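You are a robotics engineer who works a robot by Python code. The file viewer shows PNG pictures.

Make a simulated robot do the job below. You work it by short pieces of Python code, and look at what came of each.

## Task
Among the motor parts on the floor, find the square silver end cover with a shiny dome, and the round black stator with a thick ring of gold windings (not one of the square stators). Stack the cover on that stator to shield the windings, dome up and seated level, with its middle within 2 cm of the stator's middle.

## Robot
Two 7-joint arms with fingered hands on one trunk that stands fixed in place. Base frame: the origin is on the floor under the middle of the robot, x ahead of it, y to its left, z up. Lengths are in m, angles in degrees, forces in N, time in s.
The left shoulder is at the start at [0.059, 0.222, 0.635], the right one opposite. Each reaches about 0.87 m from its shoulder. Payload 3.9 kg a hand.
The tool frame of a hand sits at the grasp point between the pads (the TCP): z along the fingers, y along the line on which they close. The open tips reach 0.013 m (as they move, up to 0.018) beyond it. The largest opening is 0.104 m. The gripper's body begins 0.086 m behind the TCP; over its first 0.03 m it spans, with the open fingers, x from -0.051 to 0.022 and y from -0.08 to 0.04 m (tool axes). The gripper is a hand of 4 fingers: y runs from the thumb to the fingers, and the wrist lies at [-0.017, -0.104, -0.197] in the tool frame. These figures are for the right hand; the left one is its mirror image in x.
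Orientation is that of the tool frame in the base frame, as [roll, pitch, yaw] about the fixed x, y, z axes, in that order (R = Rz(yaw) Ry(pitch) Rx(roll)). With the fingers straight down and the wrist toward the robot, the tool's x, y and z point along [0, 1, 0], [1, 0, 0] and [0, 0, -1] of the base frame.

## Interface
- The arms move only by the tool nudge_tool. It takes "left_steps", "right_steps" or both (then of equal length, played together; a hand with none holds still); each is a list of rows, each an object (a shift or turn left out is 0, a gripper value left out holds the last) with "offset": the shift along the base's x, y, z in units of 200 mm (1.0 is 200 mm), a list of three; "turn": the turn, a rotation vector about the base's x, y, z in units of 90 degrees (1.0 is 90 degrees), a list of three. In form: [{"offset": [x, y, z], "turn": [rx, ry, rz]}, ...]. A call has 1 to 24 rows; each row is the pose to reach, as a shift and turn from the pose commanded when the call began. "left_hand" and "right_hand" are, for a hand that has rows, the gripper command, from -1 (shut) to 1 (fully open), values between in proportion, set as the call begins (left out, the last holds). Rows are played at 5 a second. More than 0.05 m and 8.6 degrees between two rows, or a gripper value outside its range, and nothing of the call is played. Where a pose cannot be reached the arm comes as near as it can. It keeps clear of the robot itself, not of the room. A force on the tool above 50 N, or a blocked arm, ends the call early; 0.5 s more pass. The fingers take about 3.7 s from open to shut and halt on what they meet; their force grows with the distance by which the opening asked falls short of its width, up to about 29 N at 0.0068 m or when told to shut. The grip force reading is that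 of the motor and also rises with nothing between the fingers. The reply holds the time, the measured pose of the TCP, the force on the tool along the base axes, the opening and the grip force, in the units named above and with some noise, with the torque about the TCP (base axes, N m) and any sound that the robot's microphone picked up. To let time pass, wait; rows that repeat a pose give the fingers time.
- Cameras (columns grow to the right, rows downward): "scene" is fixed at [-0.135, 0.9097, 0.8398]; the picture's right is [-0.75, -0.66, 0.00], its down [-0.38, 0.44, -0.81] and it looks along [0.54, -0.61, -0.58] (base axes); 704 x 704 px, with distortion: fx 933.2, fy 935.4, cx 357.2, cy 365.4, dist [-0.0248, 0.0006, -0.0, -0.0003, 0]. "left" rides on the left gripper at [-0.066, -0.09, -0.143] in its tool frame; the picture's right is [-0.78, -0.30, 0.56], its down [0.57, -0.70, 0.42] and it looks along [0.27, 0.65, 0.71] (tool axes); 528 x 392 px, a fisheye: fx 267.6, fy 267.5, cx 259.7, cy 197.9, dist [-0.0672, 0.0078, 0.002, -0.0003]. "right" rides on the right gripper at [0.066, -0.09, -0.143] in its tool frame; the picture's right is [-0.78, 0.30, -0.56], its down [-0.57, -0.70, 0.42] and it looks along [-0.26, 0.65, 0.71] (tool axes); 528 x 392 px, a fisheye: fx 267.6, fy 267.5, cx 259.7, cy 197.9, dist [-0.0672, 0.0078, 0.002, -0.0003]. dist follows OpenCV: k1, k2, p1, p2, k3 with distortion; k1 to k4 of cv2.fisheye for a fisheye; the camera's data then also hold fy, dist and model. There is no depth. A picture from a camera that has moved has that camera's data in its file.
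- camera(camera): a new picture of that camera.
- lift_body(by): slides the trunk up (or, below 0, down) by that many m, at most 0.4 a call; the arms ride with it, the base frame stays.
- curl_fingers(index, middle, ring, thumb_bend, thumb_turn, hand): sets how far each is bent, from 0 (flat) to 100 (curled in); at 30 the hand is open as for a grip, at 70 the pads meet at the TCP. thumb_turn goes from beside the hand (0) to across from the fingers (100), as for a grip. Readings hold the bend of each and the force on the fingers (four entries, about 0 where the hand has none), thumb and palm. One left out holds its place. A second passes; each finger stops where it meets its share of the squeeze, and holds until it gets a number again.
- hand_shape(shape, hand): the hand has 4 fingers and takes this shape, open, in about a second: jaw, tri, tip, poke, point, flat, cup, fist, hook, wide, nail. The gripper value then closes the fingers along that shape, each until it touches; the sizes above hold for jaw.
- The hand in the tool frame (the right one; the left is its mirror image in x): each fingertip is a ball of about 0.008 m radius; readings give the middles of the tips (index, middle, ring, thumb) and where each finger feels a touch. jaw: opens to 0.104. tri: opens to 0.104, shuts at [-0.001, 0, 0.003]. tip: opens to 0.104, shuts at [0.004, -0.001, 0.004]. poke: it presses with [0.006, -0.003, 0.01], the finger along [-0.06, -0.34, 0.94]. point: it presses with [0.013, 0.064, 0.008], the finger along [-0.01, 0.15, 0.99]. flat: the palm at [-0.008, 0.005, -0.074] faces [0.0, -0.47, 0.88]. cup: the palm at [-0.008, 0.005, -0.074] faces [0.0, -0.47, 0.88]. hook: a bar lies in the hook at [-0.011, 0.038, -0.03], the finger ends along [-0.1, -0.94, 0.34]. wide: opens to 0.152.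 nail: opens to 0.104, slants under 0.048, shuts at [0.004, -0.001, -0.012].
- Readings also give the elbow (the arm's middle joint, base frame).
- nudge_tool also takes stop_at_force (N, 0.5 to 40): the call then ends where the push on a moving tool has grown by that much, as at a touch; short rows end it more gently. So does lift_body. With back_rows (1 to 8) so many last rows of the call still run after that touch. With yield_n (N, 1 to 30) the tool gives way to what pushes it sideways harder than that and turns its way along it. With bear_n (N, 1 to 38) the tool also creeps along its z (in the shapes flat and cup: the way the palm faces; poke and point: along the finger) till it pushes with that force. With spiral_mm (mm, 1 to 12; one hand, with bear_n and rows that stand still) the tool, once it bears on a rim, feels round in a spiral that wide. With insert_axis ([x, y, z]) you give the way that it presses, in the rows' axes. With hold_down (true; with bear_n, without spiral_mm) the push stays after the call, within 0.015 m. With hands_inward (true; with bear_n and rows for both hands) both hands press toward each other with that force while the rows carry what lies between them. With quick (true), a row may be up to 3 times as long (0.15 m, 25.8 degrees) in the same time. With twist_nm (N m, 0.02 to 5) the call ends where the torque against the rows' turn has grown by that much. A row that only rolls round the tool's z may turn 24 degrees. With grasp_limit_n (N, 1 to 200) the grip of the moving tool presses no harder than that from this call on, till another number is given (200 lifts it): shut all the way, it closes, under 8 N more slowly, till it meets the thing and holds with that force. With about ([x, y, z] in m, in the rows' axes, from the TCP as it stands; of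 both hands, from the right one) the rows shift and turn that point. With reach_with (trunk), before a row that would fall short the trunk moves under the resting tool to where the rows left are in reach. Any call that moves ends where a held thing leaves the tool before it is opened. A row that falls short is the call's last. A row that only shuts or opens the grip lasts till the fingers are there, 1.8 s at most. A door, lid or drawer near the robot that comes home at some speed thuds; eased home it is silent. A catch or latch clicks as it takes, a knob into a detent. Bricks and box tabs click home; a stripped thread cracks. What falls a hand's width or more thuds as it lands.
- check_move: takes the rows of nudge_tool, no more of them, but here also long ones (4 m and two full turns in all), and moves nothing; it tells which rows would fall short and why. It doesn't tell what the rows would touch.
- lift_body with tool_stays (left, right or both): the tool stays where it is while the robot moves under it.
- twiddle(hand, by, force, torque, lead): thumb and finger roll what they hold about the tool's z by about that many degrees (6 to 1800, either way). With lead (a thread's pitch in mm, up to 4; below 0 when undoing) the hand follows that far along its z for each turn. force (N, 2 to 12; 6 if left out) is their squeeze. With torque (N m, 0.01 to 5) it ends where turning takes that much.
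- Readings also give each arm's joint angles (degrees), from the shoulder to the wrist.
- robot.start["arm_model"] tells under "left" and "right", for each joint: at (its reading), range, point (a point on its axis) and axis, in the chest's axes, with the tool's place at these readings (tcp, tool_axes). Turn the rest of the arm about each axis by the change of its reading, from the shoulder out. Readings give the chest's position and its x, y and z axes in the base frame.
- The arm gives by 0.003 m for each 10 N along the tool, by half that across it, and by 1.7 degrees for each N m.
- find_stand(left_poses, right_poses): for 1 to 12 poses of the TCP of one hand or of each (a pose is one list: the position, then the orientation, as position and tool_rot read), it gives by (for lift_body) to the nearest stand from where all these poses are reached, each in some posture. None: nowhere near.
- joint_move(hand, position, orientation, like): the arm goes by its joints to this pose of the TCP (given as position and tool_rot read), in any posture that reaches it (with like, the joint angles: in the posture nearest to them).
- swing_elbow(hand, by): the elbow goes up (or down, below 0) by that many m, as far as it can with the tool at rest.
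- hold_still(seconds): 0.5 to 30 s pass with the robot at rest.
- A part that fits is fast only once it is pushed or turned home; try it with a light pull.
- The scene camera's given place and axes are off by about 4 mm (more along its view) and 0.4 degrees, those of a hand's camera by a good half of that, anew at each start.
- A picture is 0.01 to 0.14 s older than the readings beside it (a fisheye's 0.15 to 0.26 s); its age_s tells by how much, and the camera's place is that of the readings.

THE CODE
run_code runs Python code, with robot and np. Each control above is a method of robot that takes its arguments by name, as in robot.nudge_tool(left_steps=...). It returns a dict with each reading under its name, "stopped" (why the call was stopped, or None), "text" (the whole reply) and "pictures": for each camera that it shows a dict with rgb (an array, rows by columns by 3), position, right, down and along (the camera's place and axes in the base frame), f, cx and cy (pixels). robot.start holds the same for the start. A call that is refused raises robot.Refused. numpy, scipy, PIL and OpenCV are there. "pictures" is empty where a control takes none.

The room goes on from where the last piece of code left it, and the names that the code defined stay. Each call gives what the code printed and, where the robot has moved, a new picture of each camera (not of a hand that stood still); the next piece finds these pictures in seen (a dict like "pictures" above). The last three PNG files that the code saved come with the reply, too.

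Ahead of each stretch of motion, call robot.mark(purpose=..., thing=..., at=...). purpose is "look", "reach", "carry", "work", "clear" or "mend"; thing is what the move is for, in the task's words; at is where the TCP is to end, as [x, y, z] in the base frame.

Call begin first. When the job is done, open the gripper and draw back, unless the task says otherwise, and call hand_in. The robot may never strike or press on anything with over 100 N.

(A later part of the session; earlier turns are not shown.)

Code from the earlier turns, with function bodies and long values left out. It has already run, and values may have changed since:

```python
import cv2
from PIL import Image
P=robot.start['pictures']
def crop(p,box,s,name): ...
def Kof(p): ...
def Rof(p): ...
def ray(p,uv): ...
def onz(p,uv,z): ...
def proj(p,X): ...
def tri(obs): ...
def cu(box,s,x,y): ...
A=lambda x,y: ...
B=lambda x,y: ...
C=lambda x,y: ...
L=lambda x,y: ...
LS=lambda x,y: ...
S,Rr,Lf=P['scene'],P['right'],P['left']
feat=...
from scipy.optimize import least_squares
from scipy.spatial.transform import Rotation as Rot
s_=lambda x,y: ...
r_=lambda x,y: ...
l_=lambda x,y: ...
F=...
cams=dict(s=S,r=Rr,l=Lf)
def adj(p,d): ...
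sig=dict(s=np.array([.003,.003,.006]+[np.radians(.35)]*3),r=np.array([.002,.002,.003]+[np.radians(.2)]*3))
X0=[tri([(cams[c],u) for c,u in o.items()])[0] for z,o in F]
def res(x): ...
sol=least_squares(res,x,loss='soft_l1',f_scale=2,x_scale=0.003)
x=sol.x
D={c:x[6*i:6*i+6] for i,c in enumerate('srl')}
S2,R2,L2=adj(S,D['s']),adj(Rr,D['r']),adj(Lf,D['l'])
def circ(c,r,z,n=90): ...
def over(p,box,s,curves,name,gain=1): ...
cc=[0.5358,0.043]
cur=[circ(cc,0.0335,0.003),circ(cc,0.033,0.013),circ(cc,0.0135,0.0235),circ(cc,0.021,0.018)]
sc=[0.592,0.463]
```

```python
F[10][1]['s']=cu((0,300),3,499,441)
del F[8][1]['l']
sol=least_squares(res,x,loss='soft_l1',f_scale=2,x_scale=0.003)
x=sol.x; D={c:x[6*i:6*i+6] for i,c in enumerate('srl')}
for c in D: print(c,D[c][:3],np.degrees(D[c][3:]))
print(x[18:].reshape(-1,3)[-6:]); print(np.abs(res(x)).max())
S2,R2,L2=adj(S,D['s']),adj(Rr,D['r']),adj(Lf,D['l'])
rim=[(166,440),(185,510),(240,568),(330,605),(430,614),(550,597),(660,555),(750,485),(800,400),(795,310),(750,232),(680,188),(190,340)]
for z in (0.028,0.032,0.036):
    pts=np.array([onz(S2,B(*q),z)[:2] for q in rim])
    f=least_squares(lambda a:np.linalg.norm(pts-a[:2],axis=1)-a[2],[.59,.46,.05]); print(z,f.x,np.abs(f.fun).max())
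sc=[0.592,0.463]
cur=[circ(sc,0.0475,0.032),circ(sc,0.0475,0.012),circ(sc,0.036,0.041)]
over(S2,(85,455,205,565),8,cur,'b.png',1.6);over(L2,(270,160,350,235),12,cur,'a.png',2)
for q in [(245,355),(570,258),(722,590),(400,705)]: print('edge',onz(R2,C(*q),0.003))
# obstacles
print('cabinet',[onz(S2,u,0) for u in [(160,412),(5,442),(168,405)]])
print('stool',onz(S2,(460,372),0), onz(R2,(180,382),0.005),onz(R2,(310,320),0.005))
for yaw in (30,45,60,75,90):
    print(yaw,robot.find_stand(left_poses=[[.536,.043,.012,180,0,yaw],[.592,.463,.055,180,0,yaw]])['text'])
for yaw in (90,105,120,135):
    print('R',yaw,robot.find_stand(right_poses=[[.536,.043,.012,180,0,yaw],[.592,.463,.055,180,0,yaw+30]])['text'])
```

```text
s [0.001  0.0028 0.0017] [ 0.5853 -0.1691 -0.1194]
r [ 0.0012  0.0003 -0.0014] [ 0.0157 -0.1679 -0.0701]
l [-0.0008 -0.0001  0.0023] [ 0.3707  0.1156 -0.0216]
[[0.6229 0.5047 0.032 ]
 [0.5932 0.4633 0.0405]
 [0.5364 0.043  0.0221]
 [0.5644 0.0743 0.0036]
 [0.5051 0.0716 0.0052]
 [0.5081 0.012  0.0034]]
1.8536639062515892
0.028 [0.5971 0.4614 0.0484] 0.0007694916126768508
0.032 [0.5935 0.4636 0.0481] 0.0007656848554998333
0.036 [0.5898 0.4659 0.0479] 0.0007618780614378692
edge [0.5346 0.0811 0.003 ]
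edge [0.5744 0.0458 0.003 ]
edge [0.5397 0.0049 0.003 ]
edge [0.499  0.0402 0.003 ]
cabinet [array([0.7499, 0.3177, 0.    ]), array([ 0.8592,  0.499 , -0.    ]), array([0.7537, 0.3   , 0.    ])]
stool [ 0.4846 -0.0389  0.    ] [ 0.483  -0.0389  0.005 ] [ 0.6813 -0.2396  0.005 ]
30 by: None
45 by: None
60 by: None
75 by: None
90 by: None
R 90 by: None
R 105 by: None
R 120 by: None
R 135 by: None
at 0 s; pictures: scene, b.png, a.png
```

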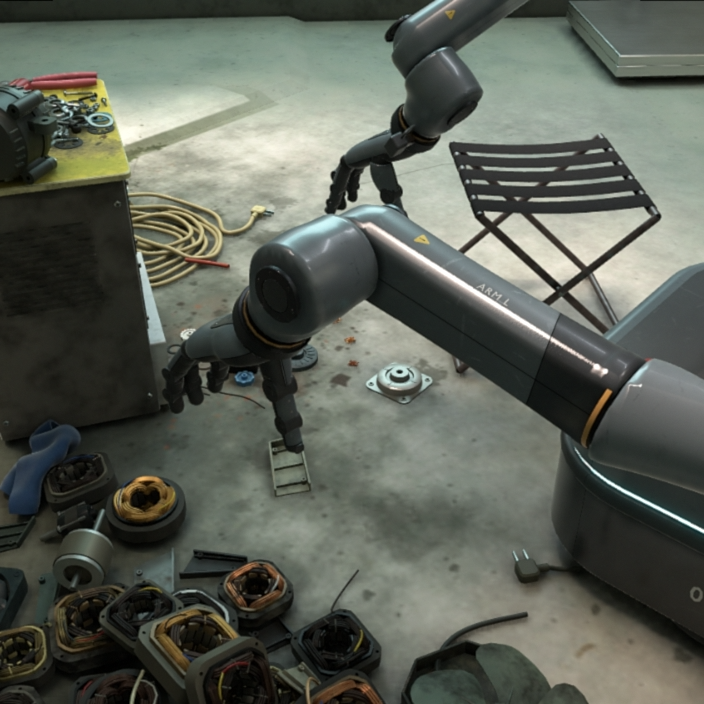

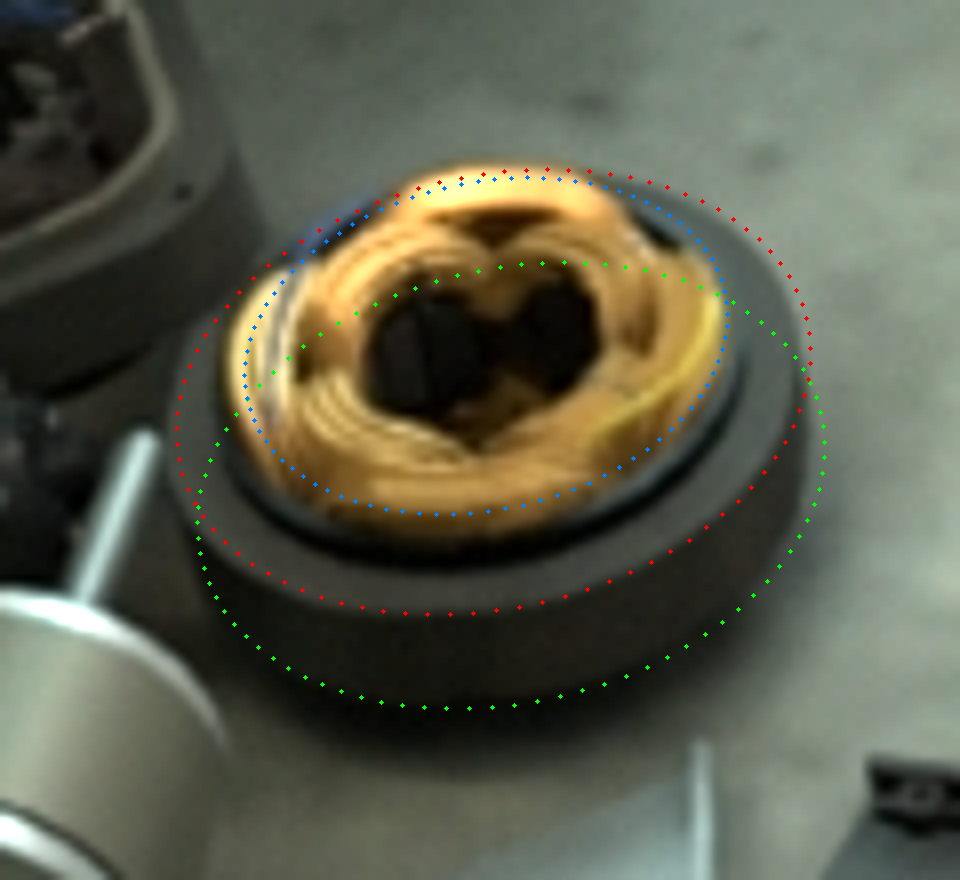

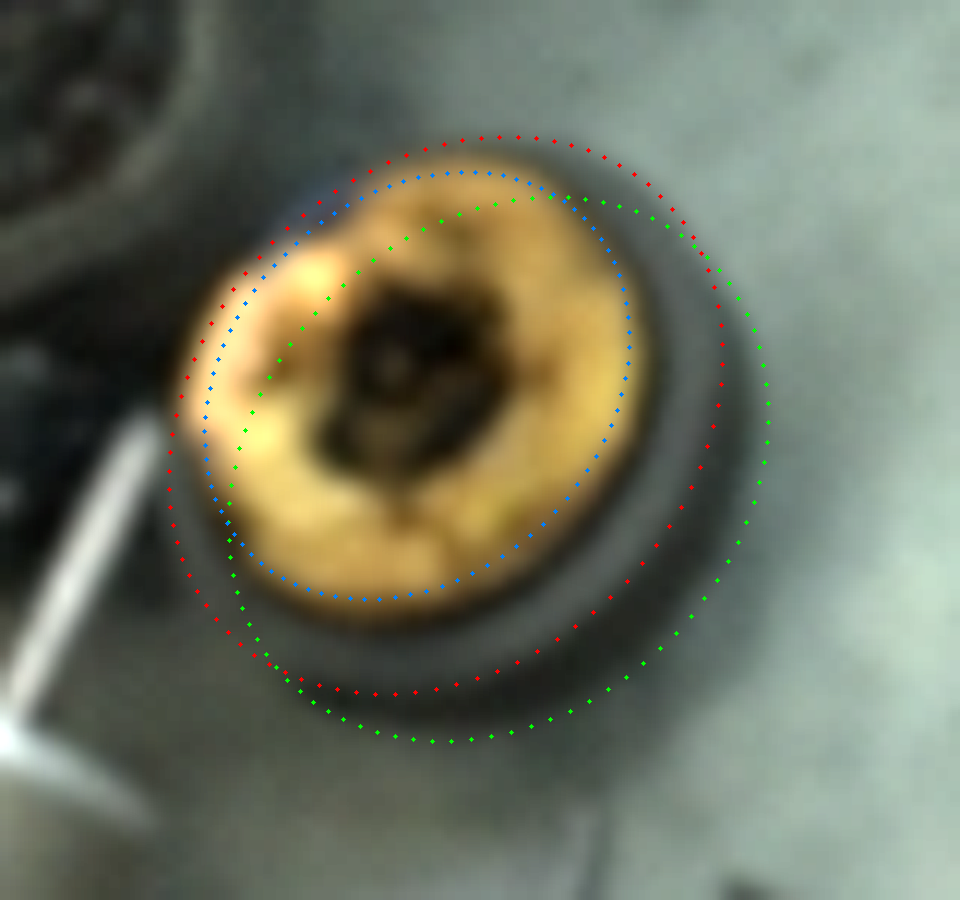

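```python
for pos in ([.536,.043,.012],[.536,.043,.05],[.593,.464,.055],[.593,.464,.1]):
    print(pos,[ (yaw,robot.find_stand(left_poses=[pos+[180,0,yaw]])['text']) for yaw in (45,70,90,120)])
print([ (yaw,robot.find_stand(right_poses=[[.536,.043,.012,180,0,yaw]])['text']) for yaw in (70,90,120)])
p0=np.array(robot.start['left_position'])
for pos in ([.536,.043,.012],[.593,.464,.055]):
    print(robot.check_move(left_steps=[{'offset':list((np.array(pos)-p0)/.2)}])['text'])
```

```text
[0.536, 0.043, 0.012] [(45, 'by: 0.0'), (70, 'by: 0.0'), (90, 'by: None'), (120, 'by: 0.0')]
[0.536, 0.043, 0.05] [(45, 'by: 0.0'), (70, 'by: 0.0'), (90, 'by: None'), (120, 'by: 0.0')]
[0.593, 0.464, 0.055] [(45, 'by: None'), (70, 'by: None'), (90, 'by: None'), (120, 'by: None')]
[0.593, 0.464, 0.1] [(45, 'by: None'), (70, 'by: None'), (90, 'by: 0.0'), (120, 'by: 0.0')]
[(70, 'by: None'), (90, 'by: 0.0'), (120, 'by: 0.0')]
every row is in reach
left fingertips at the last pose, as now bent (base frame): [[0.595, 0.031, 0.008], [0.596, 0.054, 0.007], [0.596, 0.078, 0.011], [0.476, 0.043, 0.01]]
every row is in reach
left fingertips at the last pose, as now bent (base frame): [[0.652, 0.452, 0.051], [0.653, 0.475, 0.05], [0.653, 0.499, 0.054], [0.533, 0.464, 0.053]]
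at 0 s; pictures: scene
```

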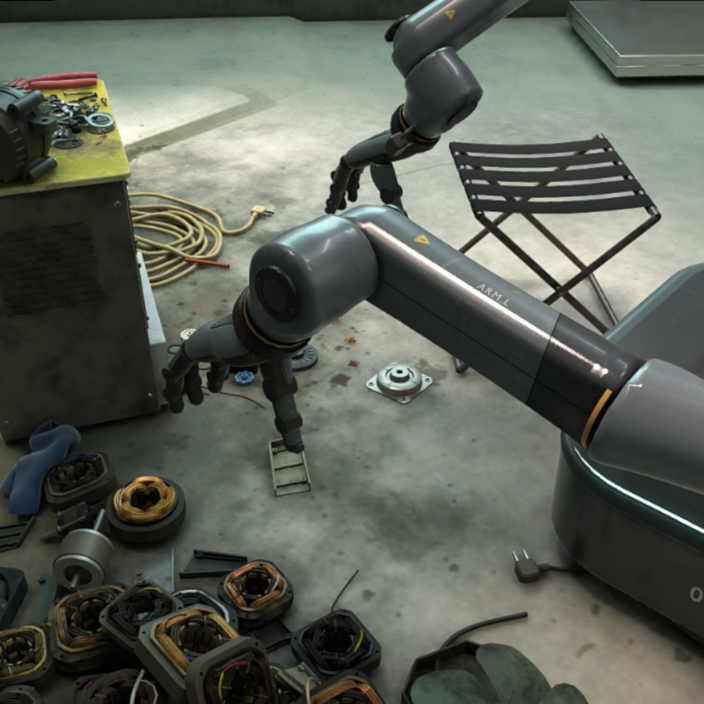

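```python
for z in (0.24,0.26,0.28): print(z,[onz(S2,u,z)[:2] for u in [(478,215),(452,145),(603,137),(660,215)]])
from scipy.interpolate import CubicSpline
def bez(ctrl,n):
    from math import comb
    ctrl=np.array(ctrl,float);m=len(ctrl)-1;t=np.linspace(0,1,400)[:,None]
    c=sum(comb(m,i)*t**i*(1-t)**(m-i)*ctrl[i] for i in range(m+1))
    s=np.r_[0,np.cumsum(np.linalg.norm(np.diff(c,axis=0),axis=1))];s/=s[-1]
    u=np.arange(1,n+1)/n;u=0.25*u+0.75*(0.5-0.5*np.cos(np.pi*u))
    return np.array([np.interp(u,s,c[:,k]) for k in range(3)]).T,u
def rows(ctrl,n,dyaw=0):
    pts,u=bez(ctrl,n)
    return [{'offset':[float(a) for a in (p-np.array(ctrl[0]))/.2],'turn':[0,0,float(dyaw*k/90)]} for p,k in zip(pts,u)]
cov=np.array([0.5364,0.043])
pl=np.array(robot.start['left_position']);pr=np.array(robot.start['right_position'])
pre=np.array([0.5357,0.0432,0.065])
lr=rows([pl,[0.46,0.28,0.20],[0.5357,0.06,0.14],pre],18,-15)
rr=rows([pr,pr+[0,-0.04,0.12]],9); rr=rr+[rr[-1]]*9
print(robot.check_move(left_steps=lr,right_steps=rr)['text'])
ch=[(pre,-15),([.5357,.0432,.018],-15),([.54,.06,.1],-15),([.593,.464,.11],5),([.593,.464,.055],5)]
print(robot.check_move(left_steps=[{'offset':list((np.array(p)-pl)/.2),'turn':[0,0,y/90]} for p,y in ch],right_steps=[rr[-1]]*5)['text'])
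```

```text
0.24 [array([ 0.5017, -0.0783]), array([ 0.6722, -0.2497]), array([ 0.5068, -0.4385]), array([ 0.3112, -0.2454])]
0.26 [array([ 0.4803, -0.0452]), array([ 0.6451, -0.2108]), array([ 0.4853, -0.3933]), array([ 0.2963, -0.2067])]
0.28 [array([ 0.4589, -0.0121]), array([ 0.618, -0.172]), array([ 0.4637, -0.3481]), array([ 0.2813, -0.168 ])]
every row is in reach
left fingertips at the last pose, as now bent (base frame): [[0.59, 0.017, 0.061], [0.597, 0.039, 0.06], [0.603, 0.062, 0.064], [0.478, 0.059, 0.063]]
right fingertips at the last pose, as now bent (base frame): [[0.664, 0.009, 0.361], [0.665, -0.014, 0.36], [0.664, -0.038, 0.364], [0.545, -0.003, 0.363]]
every row is in reach
left fingertips at the last pose, as now bent (base frame): [[0.653, 0.457, 0.051], [0.652, 0.48, 0.05], [0.65, 0.504, 0.054], [0.533, 0.459, 0.053]]
right fingertips at the last pose, as now bent (base frame): [[0.664, 0.009, 0.361], [0.665, -0.014, 0.36], [0.664, -0.038, 0.364], [0.545, -0.003, 0.363]]
at 0 s; pictures: scene
```

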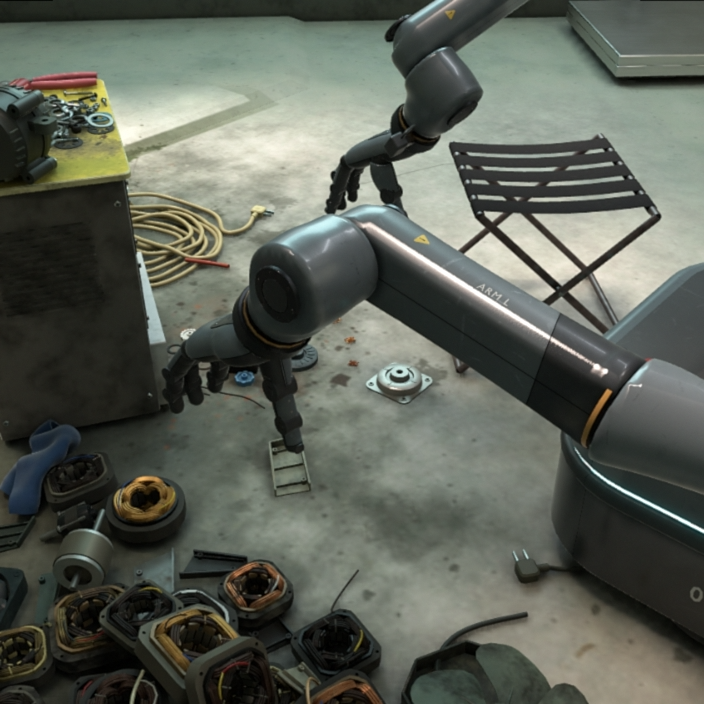

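```python
robot.mark(purpose="reach",thing="square silver end cover",at=[float(a) for a in pre])
r=robot.hand_shape(shape='tri',hand='left')
r=robot.nudge_tool(left_steps=lr,right_steps=rr,left_hand=0.65)
print(r['text'])
```

```text
time: 5.0
left_position: [0.5365, 0.0424, 0.0646]
left_tool_rot: [-179.9, -0.1, 75.1]
left_contact_force: [-0.8, 0.5, 0.7]
left_torque: [0.01, -0.03, 0.0]
left_opening: 0.0865
left_finger_force: 0.1
left_shape: tri
left_bend: [37.0, 37.0, 95.0, 37.0, 98.0]
left_finger forces: [0.1, 0.0, 0.0, 0.0, 0.1, 0.0]
left_fingertips: [[-0.0108, 0.0505, 0.0034], [0.011, 0.05, 0.0035], [0.0304, -0.0073, -0.0541], [0.0, -0.051, 0.0028]]
left_joint angles: [12.3, 12.5, -45.5, 74.4, -6.2, -43.4, 41.1]
left_elbow: [0.1567, 0.262, 0.3552]
right_position: [0.6041, -0.004, 0.3652]
right_tool_rot: [179.9, 0.0, 90.0]
right_contact_force: [-0.6, -1.2, -0.9]
right_torque: [-0.02, 0.03, -0.02]
right_opening: 0.1038
right_finger_force: 0.1
right_shape: jaw
right_bend: [30.0, 30.0, 30.0, 30.0, 98.0]
right_finger forces: [0.0, 0.0, 0.0, 0.0, 0.0, 0.0]
right_fingertips: [[0.0125, 0.0583, 0.0025], [-0.0115, 0.0603, 0.0042], [-0.0345, 0.0605, -0.0002], [-0.0003, -0.0602, 0.0012]]
right_joint angles: [98.5, 41.6, -100.5, 87.7, -112.9, 55.0, -100.6]
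right_elbow: [0.3636, -0.2938, 0.7179]
left joints allow a turn about the tool's z of: [100.0, 0.0]
right joints allow a turn about the tool's z of: [110.0, -40.0]
trunk travel left (down, up): [-0.085, 0.855]
chest position: [-0.0006, -0.0006, 0.6323]
chest axes: [[1.0, 0.0, -0.0002], [0.0, 1.0, 0.0], [0.0002, 0.0, 1.0]]
at 5 s; pictures: scene, right, left
```

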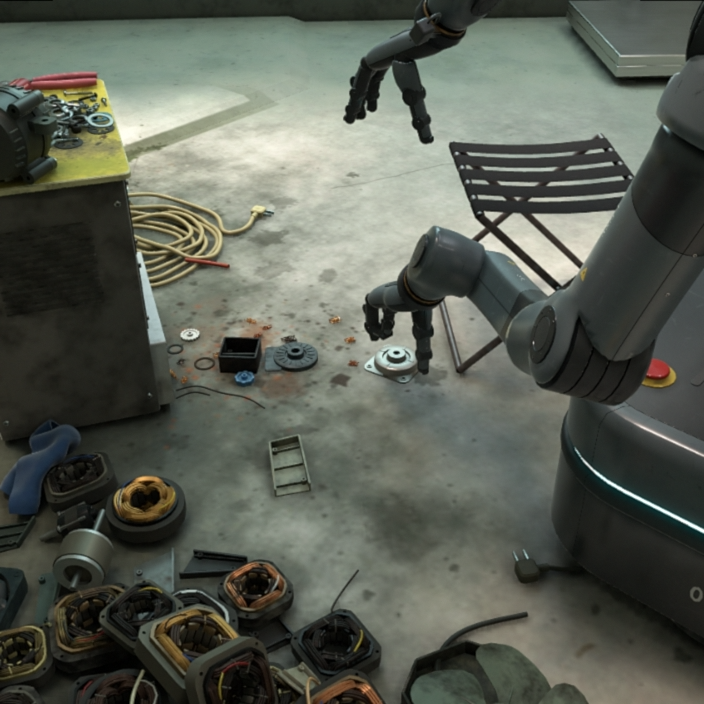

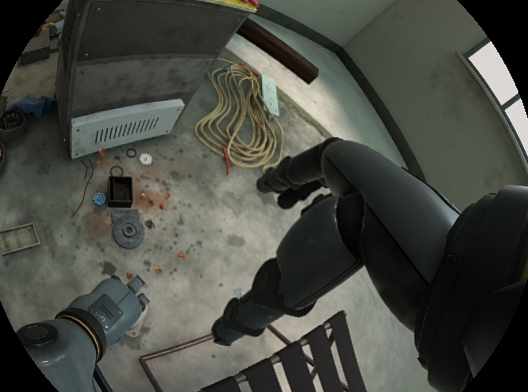

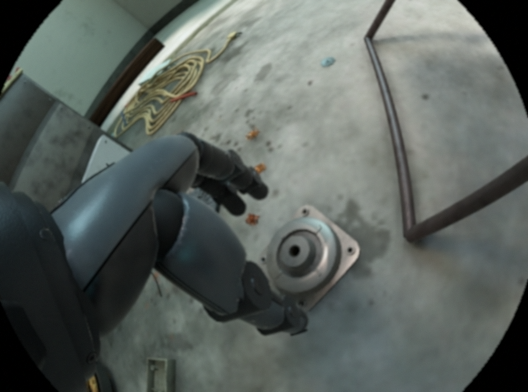

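```python
P1=dict(seen); r1=r
S3,L3,R3=adj(P1['scene'],D['s']),adj(P1['left'],D['l']),adj(P1['right'],D['r'])
def covm(cc,z0=0): return [circ(cc,0.0335,z0+0.003),circ(cc,0.033,z0+0.013),circ(cc,0.0135,z0+0.0225)]
over(S3,(345,320,445,410),10,covm(cov)[:1],'a.png')
over(L3,(245,190,375,340),7,covm(cov)[:1],'b.png')
print(tri([(S3,(396,353)),(L3,(294,250))]))
n=robot.camera(camera='scene')['pictures']['scene']; crop(n,(345,320,445,410),10,'c.png')
```

```text
(array([0.5423, 0.0349, 0.0413]), [np.float64(0.0077125490487483786), np.float64(0.00771254904874839)])
at 5 s; pictures: a.png, b.png, c.png
```

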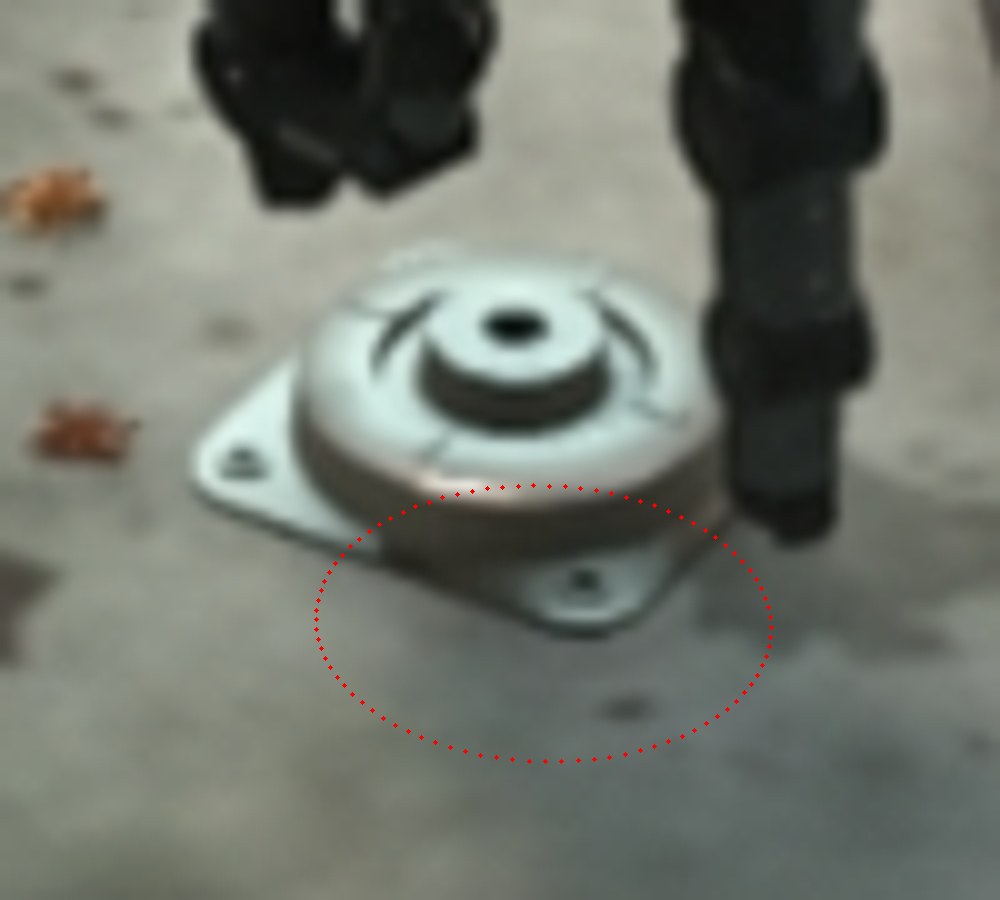

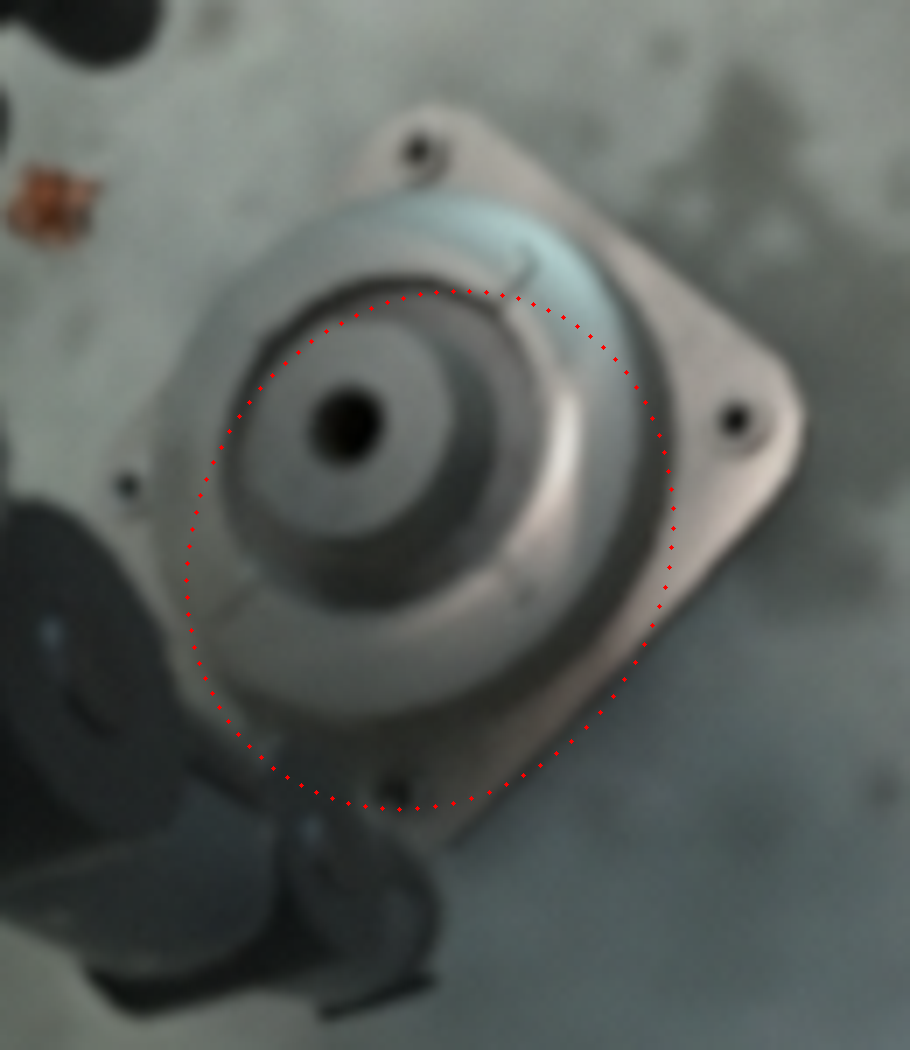

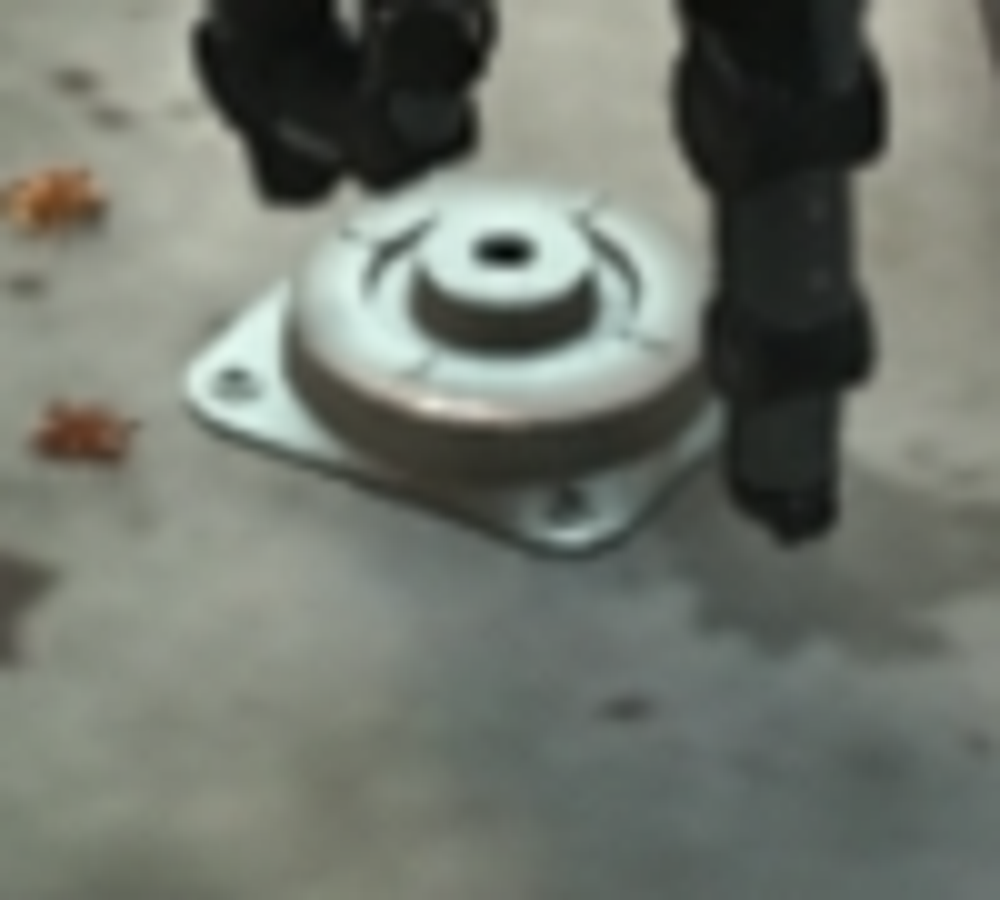

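```python
import time
time.sleep(1.0)
a=robot.camera(camera='scene'); print(a['text'])
time.sleep(0.5)
b=robot.camera(camera='scene'); c=robot.camera(camera='left'); print(b['text'])
S3,L3=adj(b['pictures']['scene'],D['s']),adj(c['pictures']['left'],D['l'])
crop(a['pictures']['scene'],(345,310,445,400),10,'a.png');crop(S3,(345,310,445,400),10,'c.png');crop(L3,(235,160,365,300),7,'b.png')
```

```text
taken
taken
at 5 s; pictures: a.png, c.png, b.png
```

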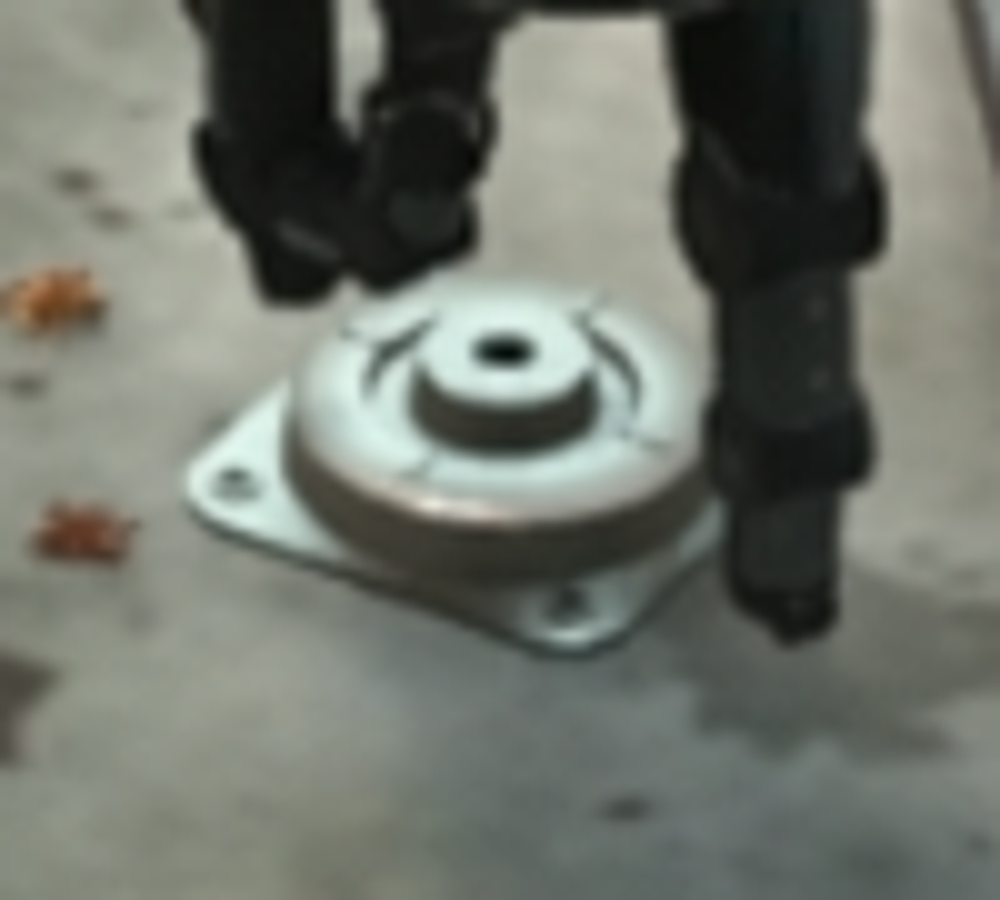

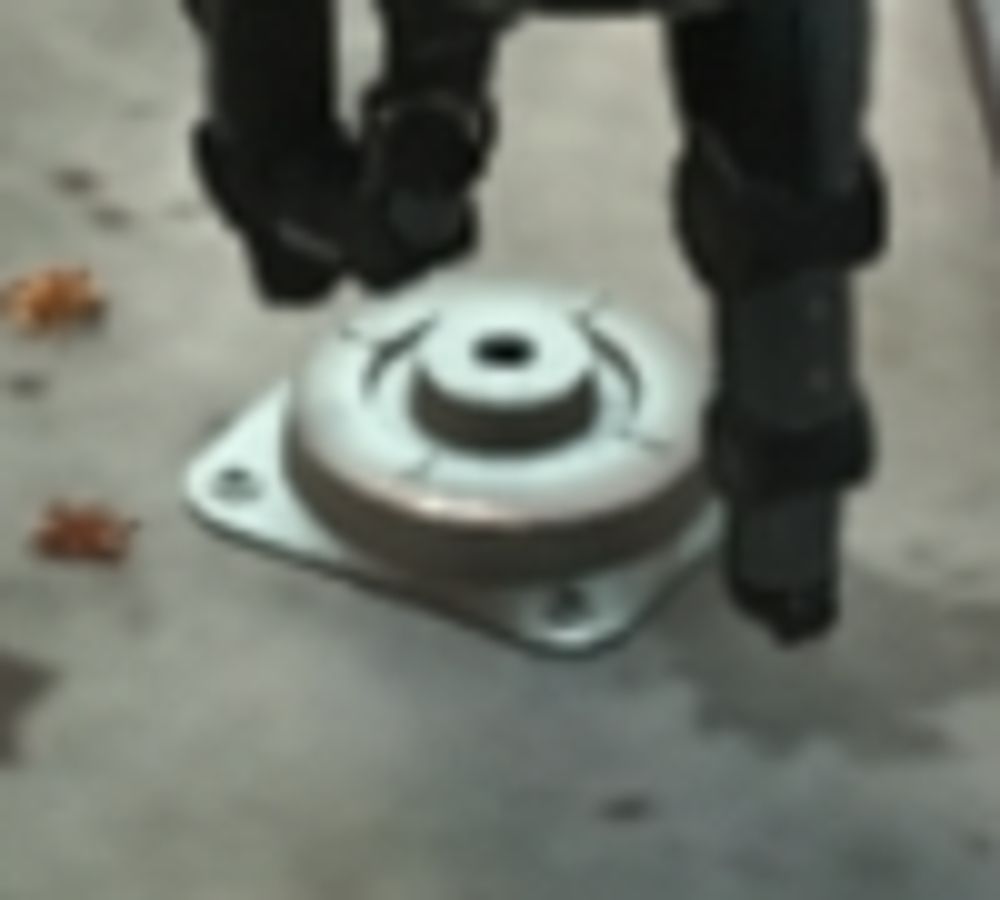

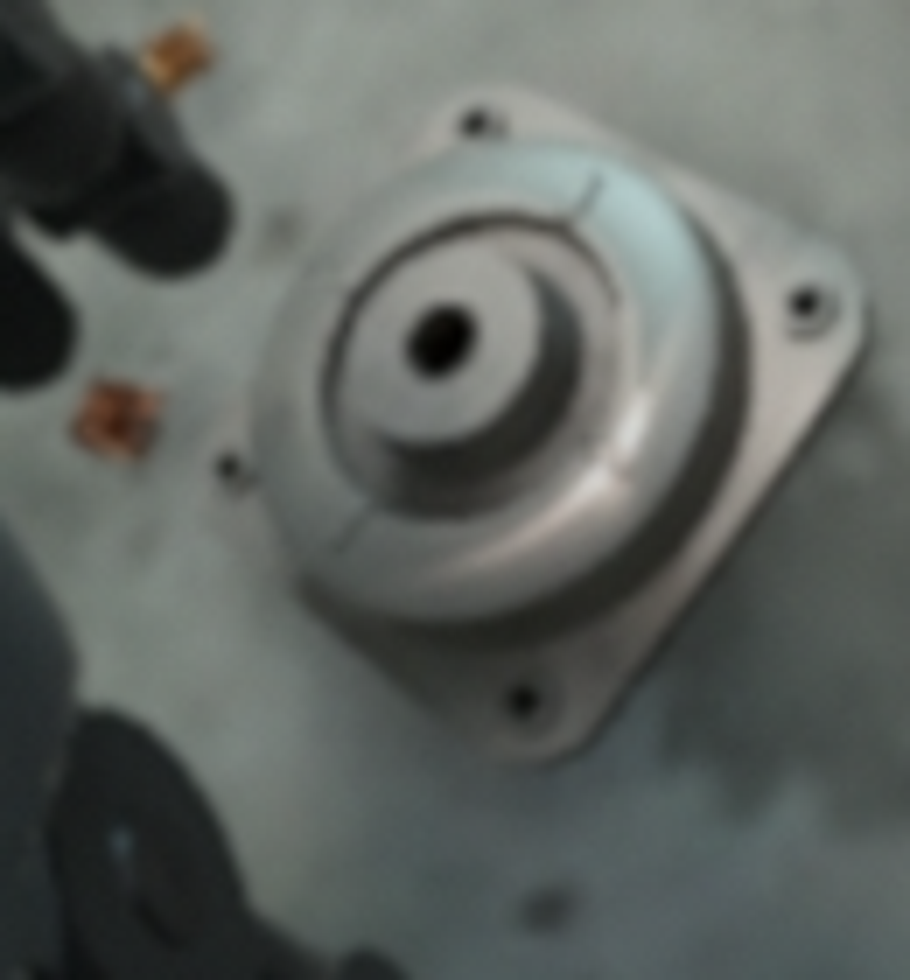

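```python
l3=lambda x,y:cu((235,160),7,x,y); s3=lambda x,y:cu((345,310),10,x,y)
H=np.array([onz(L3,l3(*q),0.004) for q in [(477,122),(804,303),(522,701),(228,467)]]);print(H,H.mean(0))
print('top',onz(L3,l3(440,341),0.0222),onz(S3,s3(505,351),0.0222),tri([(L3,l3(440,341)),(S3,s3(505,351))]))
print('check copper',onz(L3,l3(117,420),0.0025),onz(S3,s3(82,535),0.0025),x[18:].reshape(-1,3)[11])
print('check spot',onz(L3,l3(283,229),0),x[18:].reshape(-1,3)[4], onz(L3,l3(547,910),0),onz(S3,s3(625,808),0))
for i in range(4):
    d=H[(i+1)%4]-H[i];print(np.degrees(np.arctan2(d[1],d[0])),np.linalg.norm(d))
cov=H.mean(0)[:2]
over(L3,(235,160,365,300),7,covm(cov),'b.png');over(S3,(345,310,445,400),10,covm(cov),'a.png')
for dy in (0,-10,-20,-35):
    print(dy,robot.check_move(left_steps=[{'offset':list((np.r_[cov,0.014]-pre)/.2),'turn':[0,0,dy/90]}])['text'])
```

```text
[[ 0.6071 -0.0158  0.004 ]
 [ 0.5473 -0.0249  0.004 ]
 [ 0.538   0.0349  0.004 ]
 [ 0.5976  0.0442  0.004 ]] [0.5725 0.0096 0.004 ]
top [0.572  0.0099 0.0222] [ 0.5838 -0.0053  0.0222] (array([0.5683, 0.0099, 0.0337]), [np.float64(0.003965751403522481), np.float64(0.003965751403522627)])
check copper [0.6207 0.053  0.0025] [0.6189 0.0522 0.0025] [0.6192 0.0516 0.0025]
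check spot [0.6245 0.0151 0.    ] [0.6221 0.0146 0.0001] [0.5168 0.0503 0.    ] [0.5168 0.0483 0.    ]
-171.37762212344018 0.06048287502128198
98.76377775196262 0.060501185457090136
8.8660908354892 0.0603158072318927
-81.07875841910341 0.06075838593546414
0 every row is in reach
left fingertips at the last pose, as now bent (base frame): [[0.618, -0.014, 0.009], [0.624, 0.008, 0.009], [0.574, 0.041, 0.067], [0.523, 0.023, 0.01]]
-10 every row is in reach
left fingertips at the last pose, as now bent (base frame): [[0.613, -0.021, 0.009], [0.622, -0.001, 0.009], [0.579, 0.04, 0.067], [0.526, 0.031, 0.01]]
-20 every row is in reach
left fingertips at the last pose, as now bent (base frame): [[0.607, -0.028, 0.009], [0.62, -0.01, 0.009], [0.584, 0.038, 0.067], [0.531, 0.039, 0.01]]
-35 every row is in reach
left fingertips at the last pose, as now bent (base frame): [[0.596, -0.035, 0.009], [0.613, -0.021, 0.009], [0.591, 0.035, 0.067], [0.54, 0.049, 0.01]]
at 5 s; pictures: scene, b.png, a.png
```

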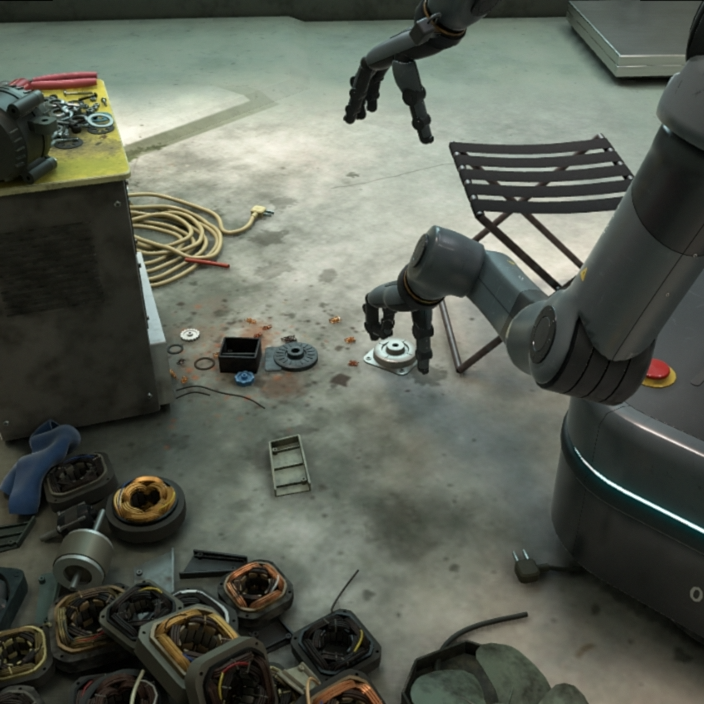

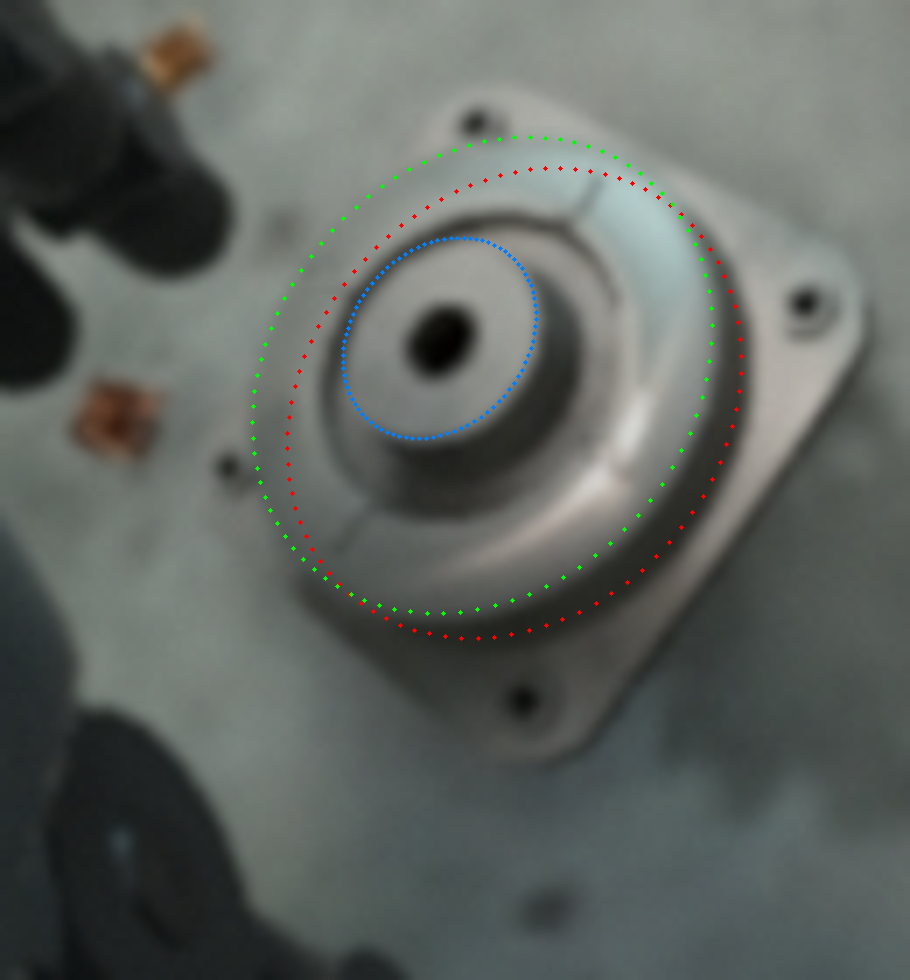

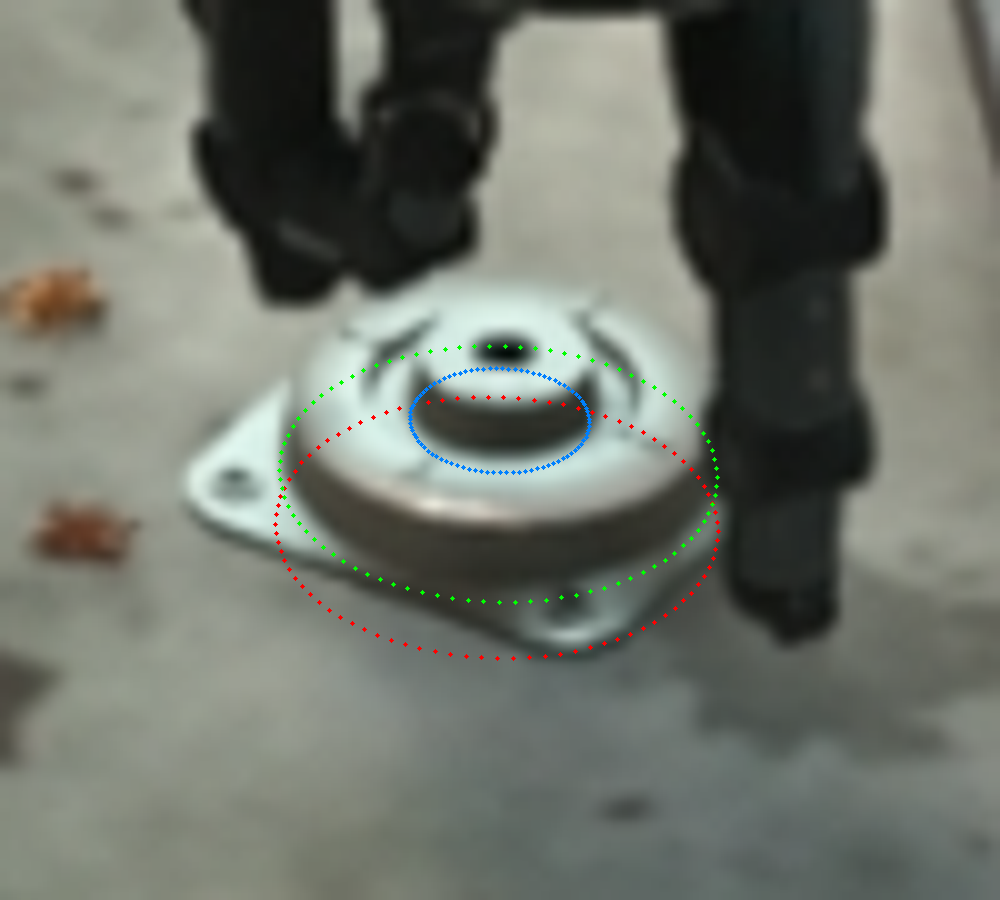

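```python
r=robot.hold_still(seconds=0.5);print(r['text'][:200])
b=robot.camera(camera='scene'); c=robot.camera(camera='left')
S3,L3=adj(b['pictures']['scene'],D['s']),adj(c['pictures']['left'],D['l'])
crop(S3,(345,310,445,400),10,'c.png');crop(L3,(235,140,365,280),7,'b.png')
```

```text
time: 5.8
left_position: [0.5366, 0.0422, 0.0651]
left_tool_rot: [180.0, 0.0, 75.1]
left_contact_force: [0.5, -0.1, -0.1]
left_mean force: [-0.08, -0.15, -0.14]
left_torque: [0.02, 0.01, -0.03]
left_o
at 6 s; pictures: scene, c.png, b.png
```

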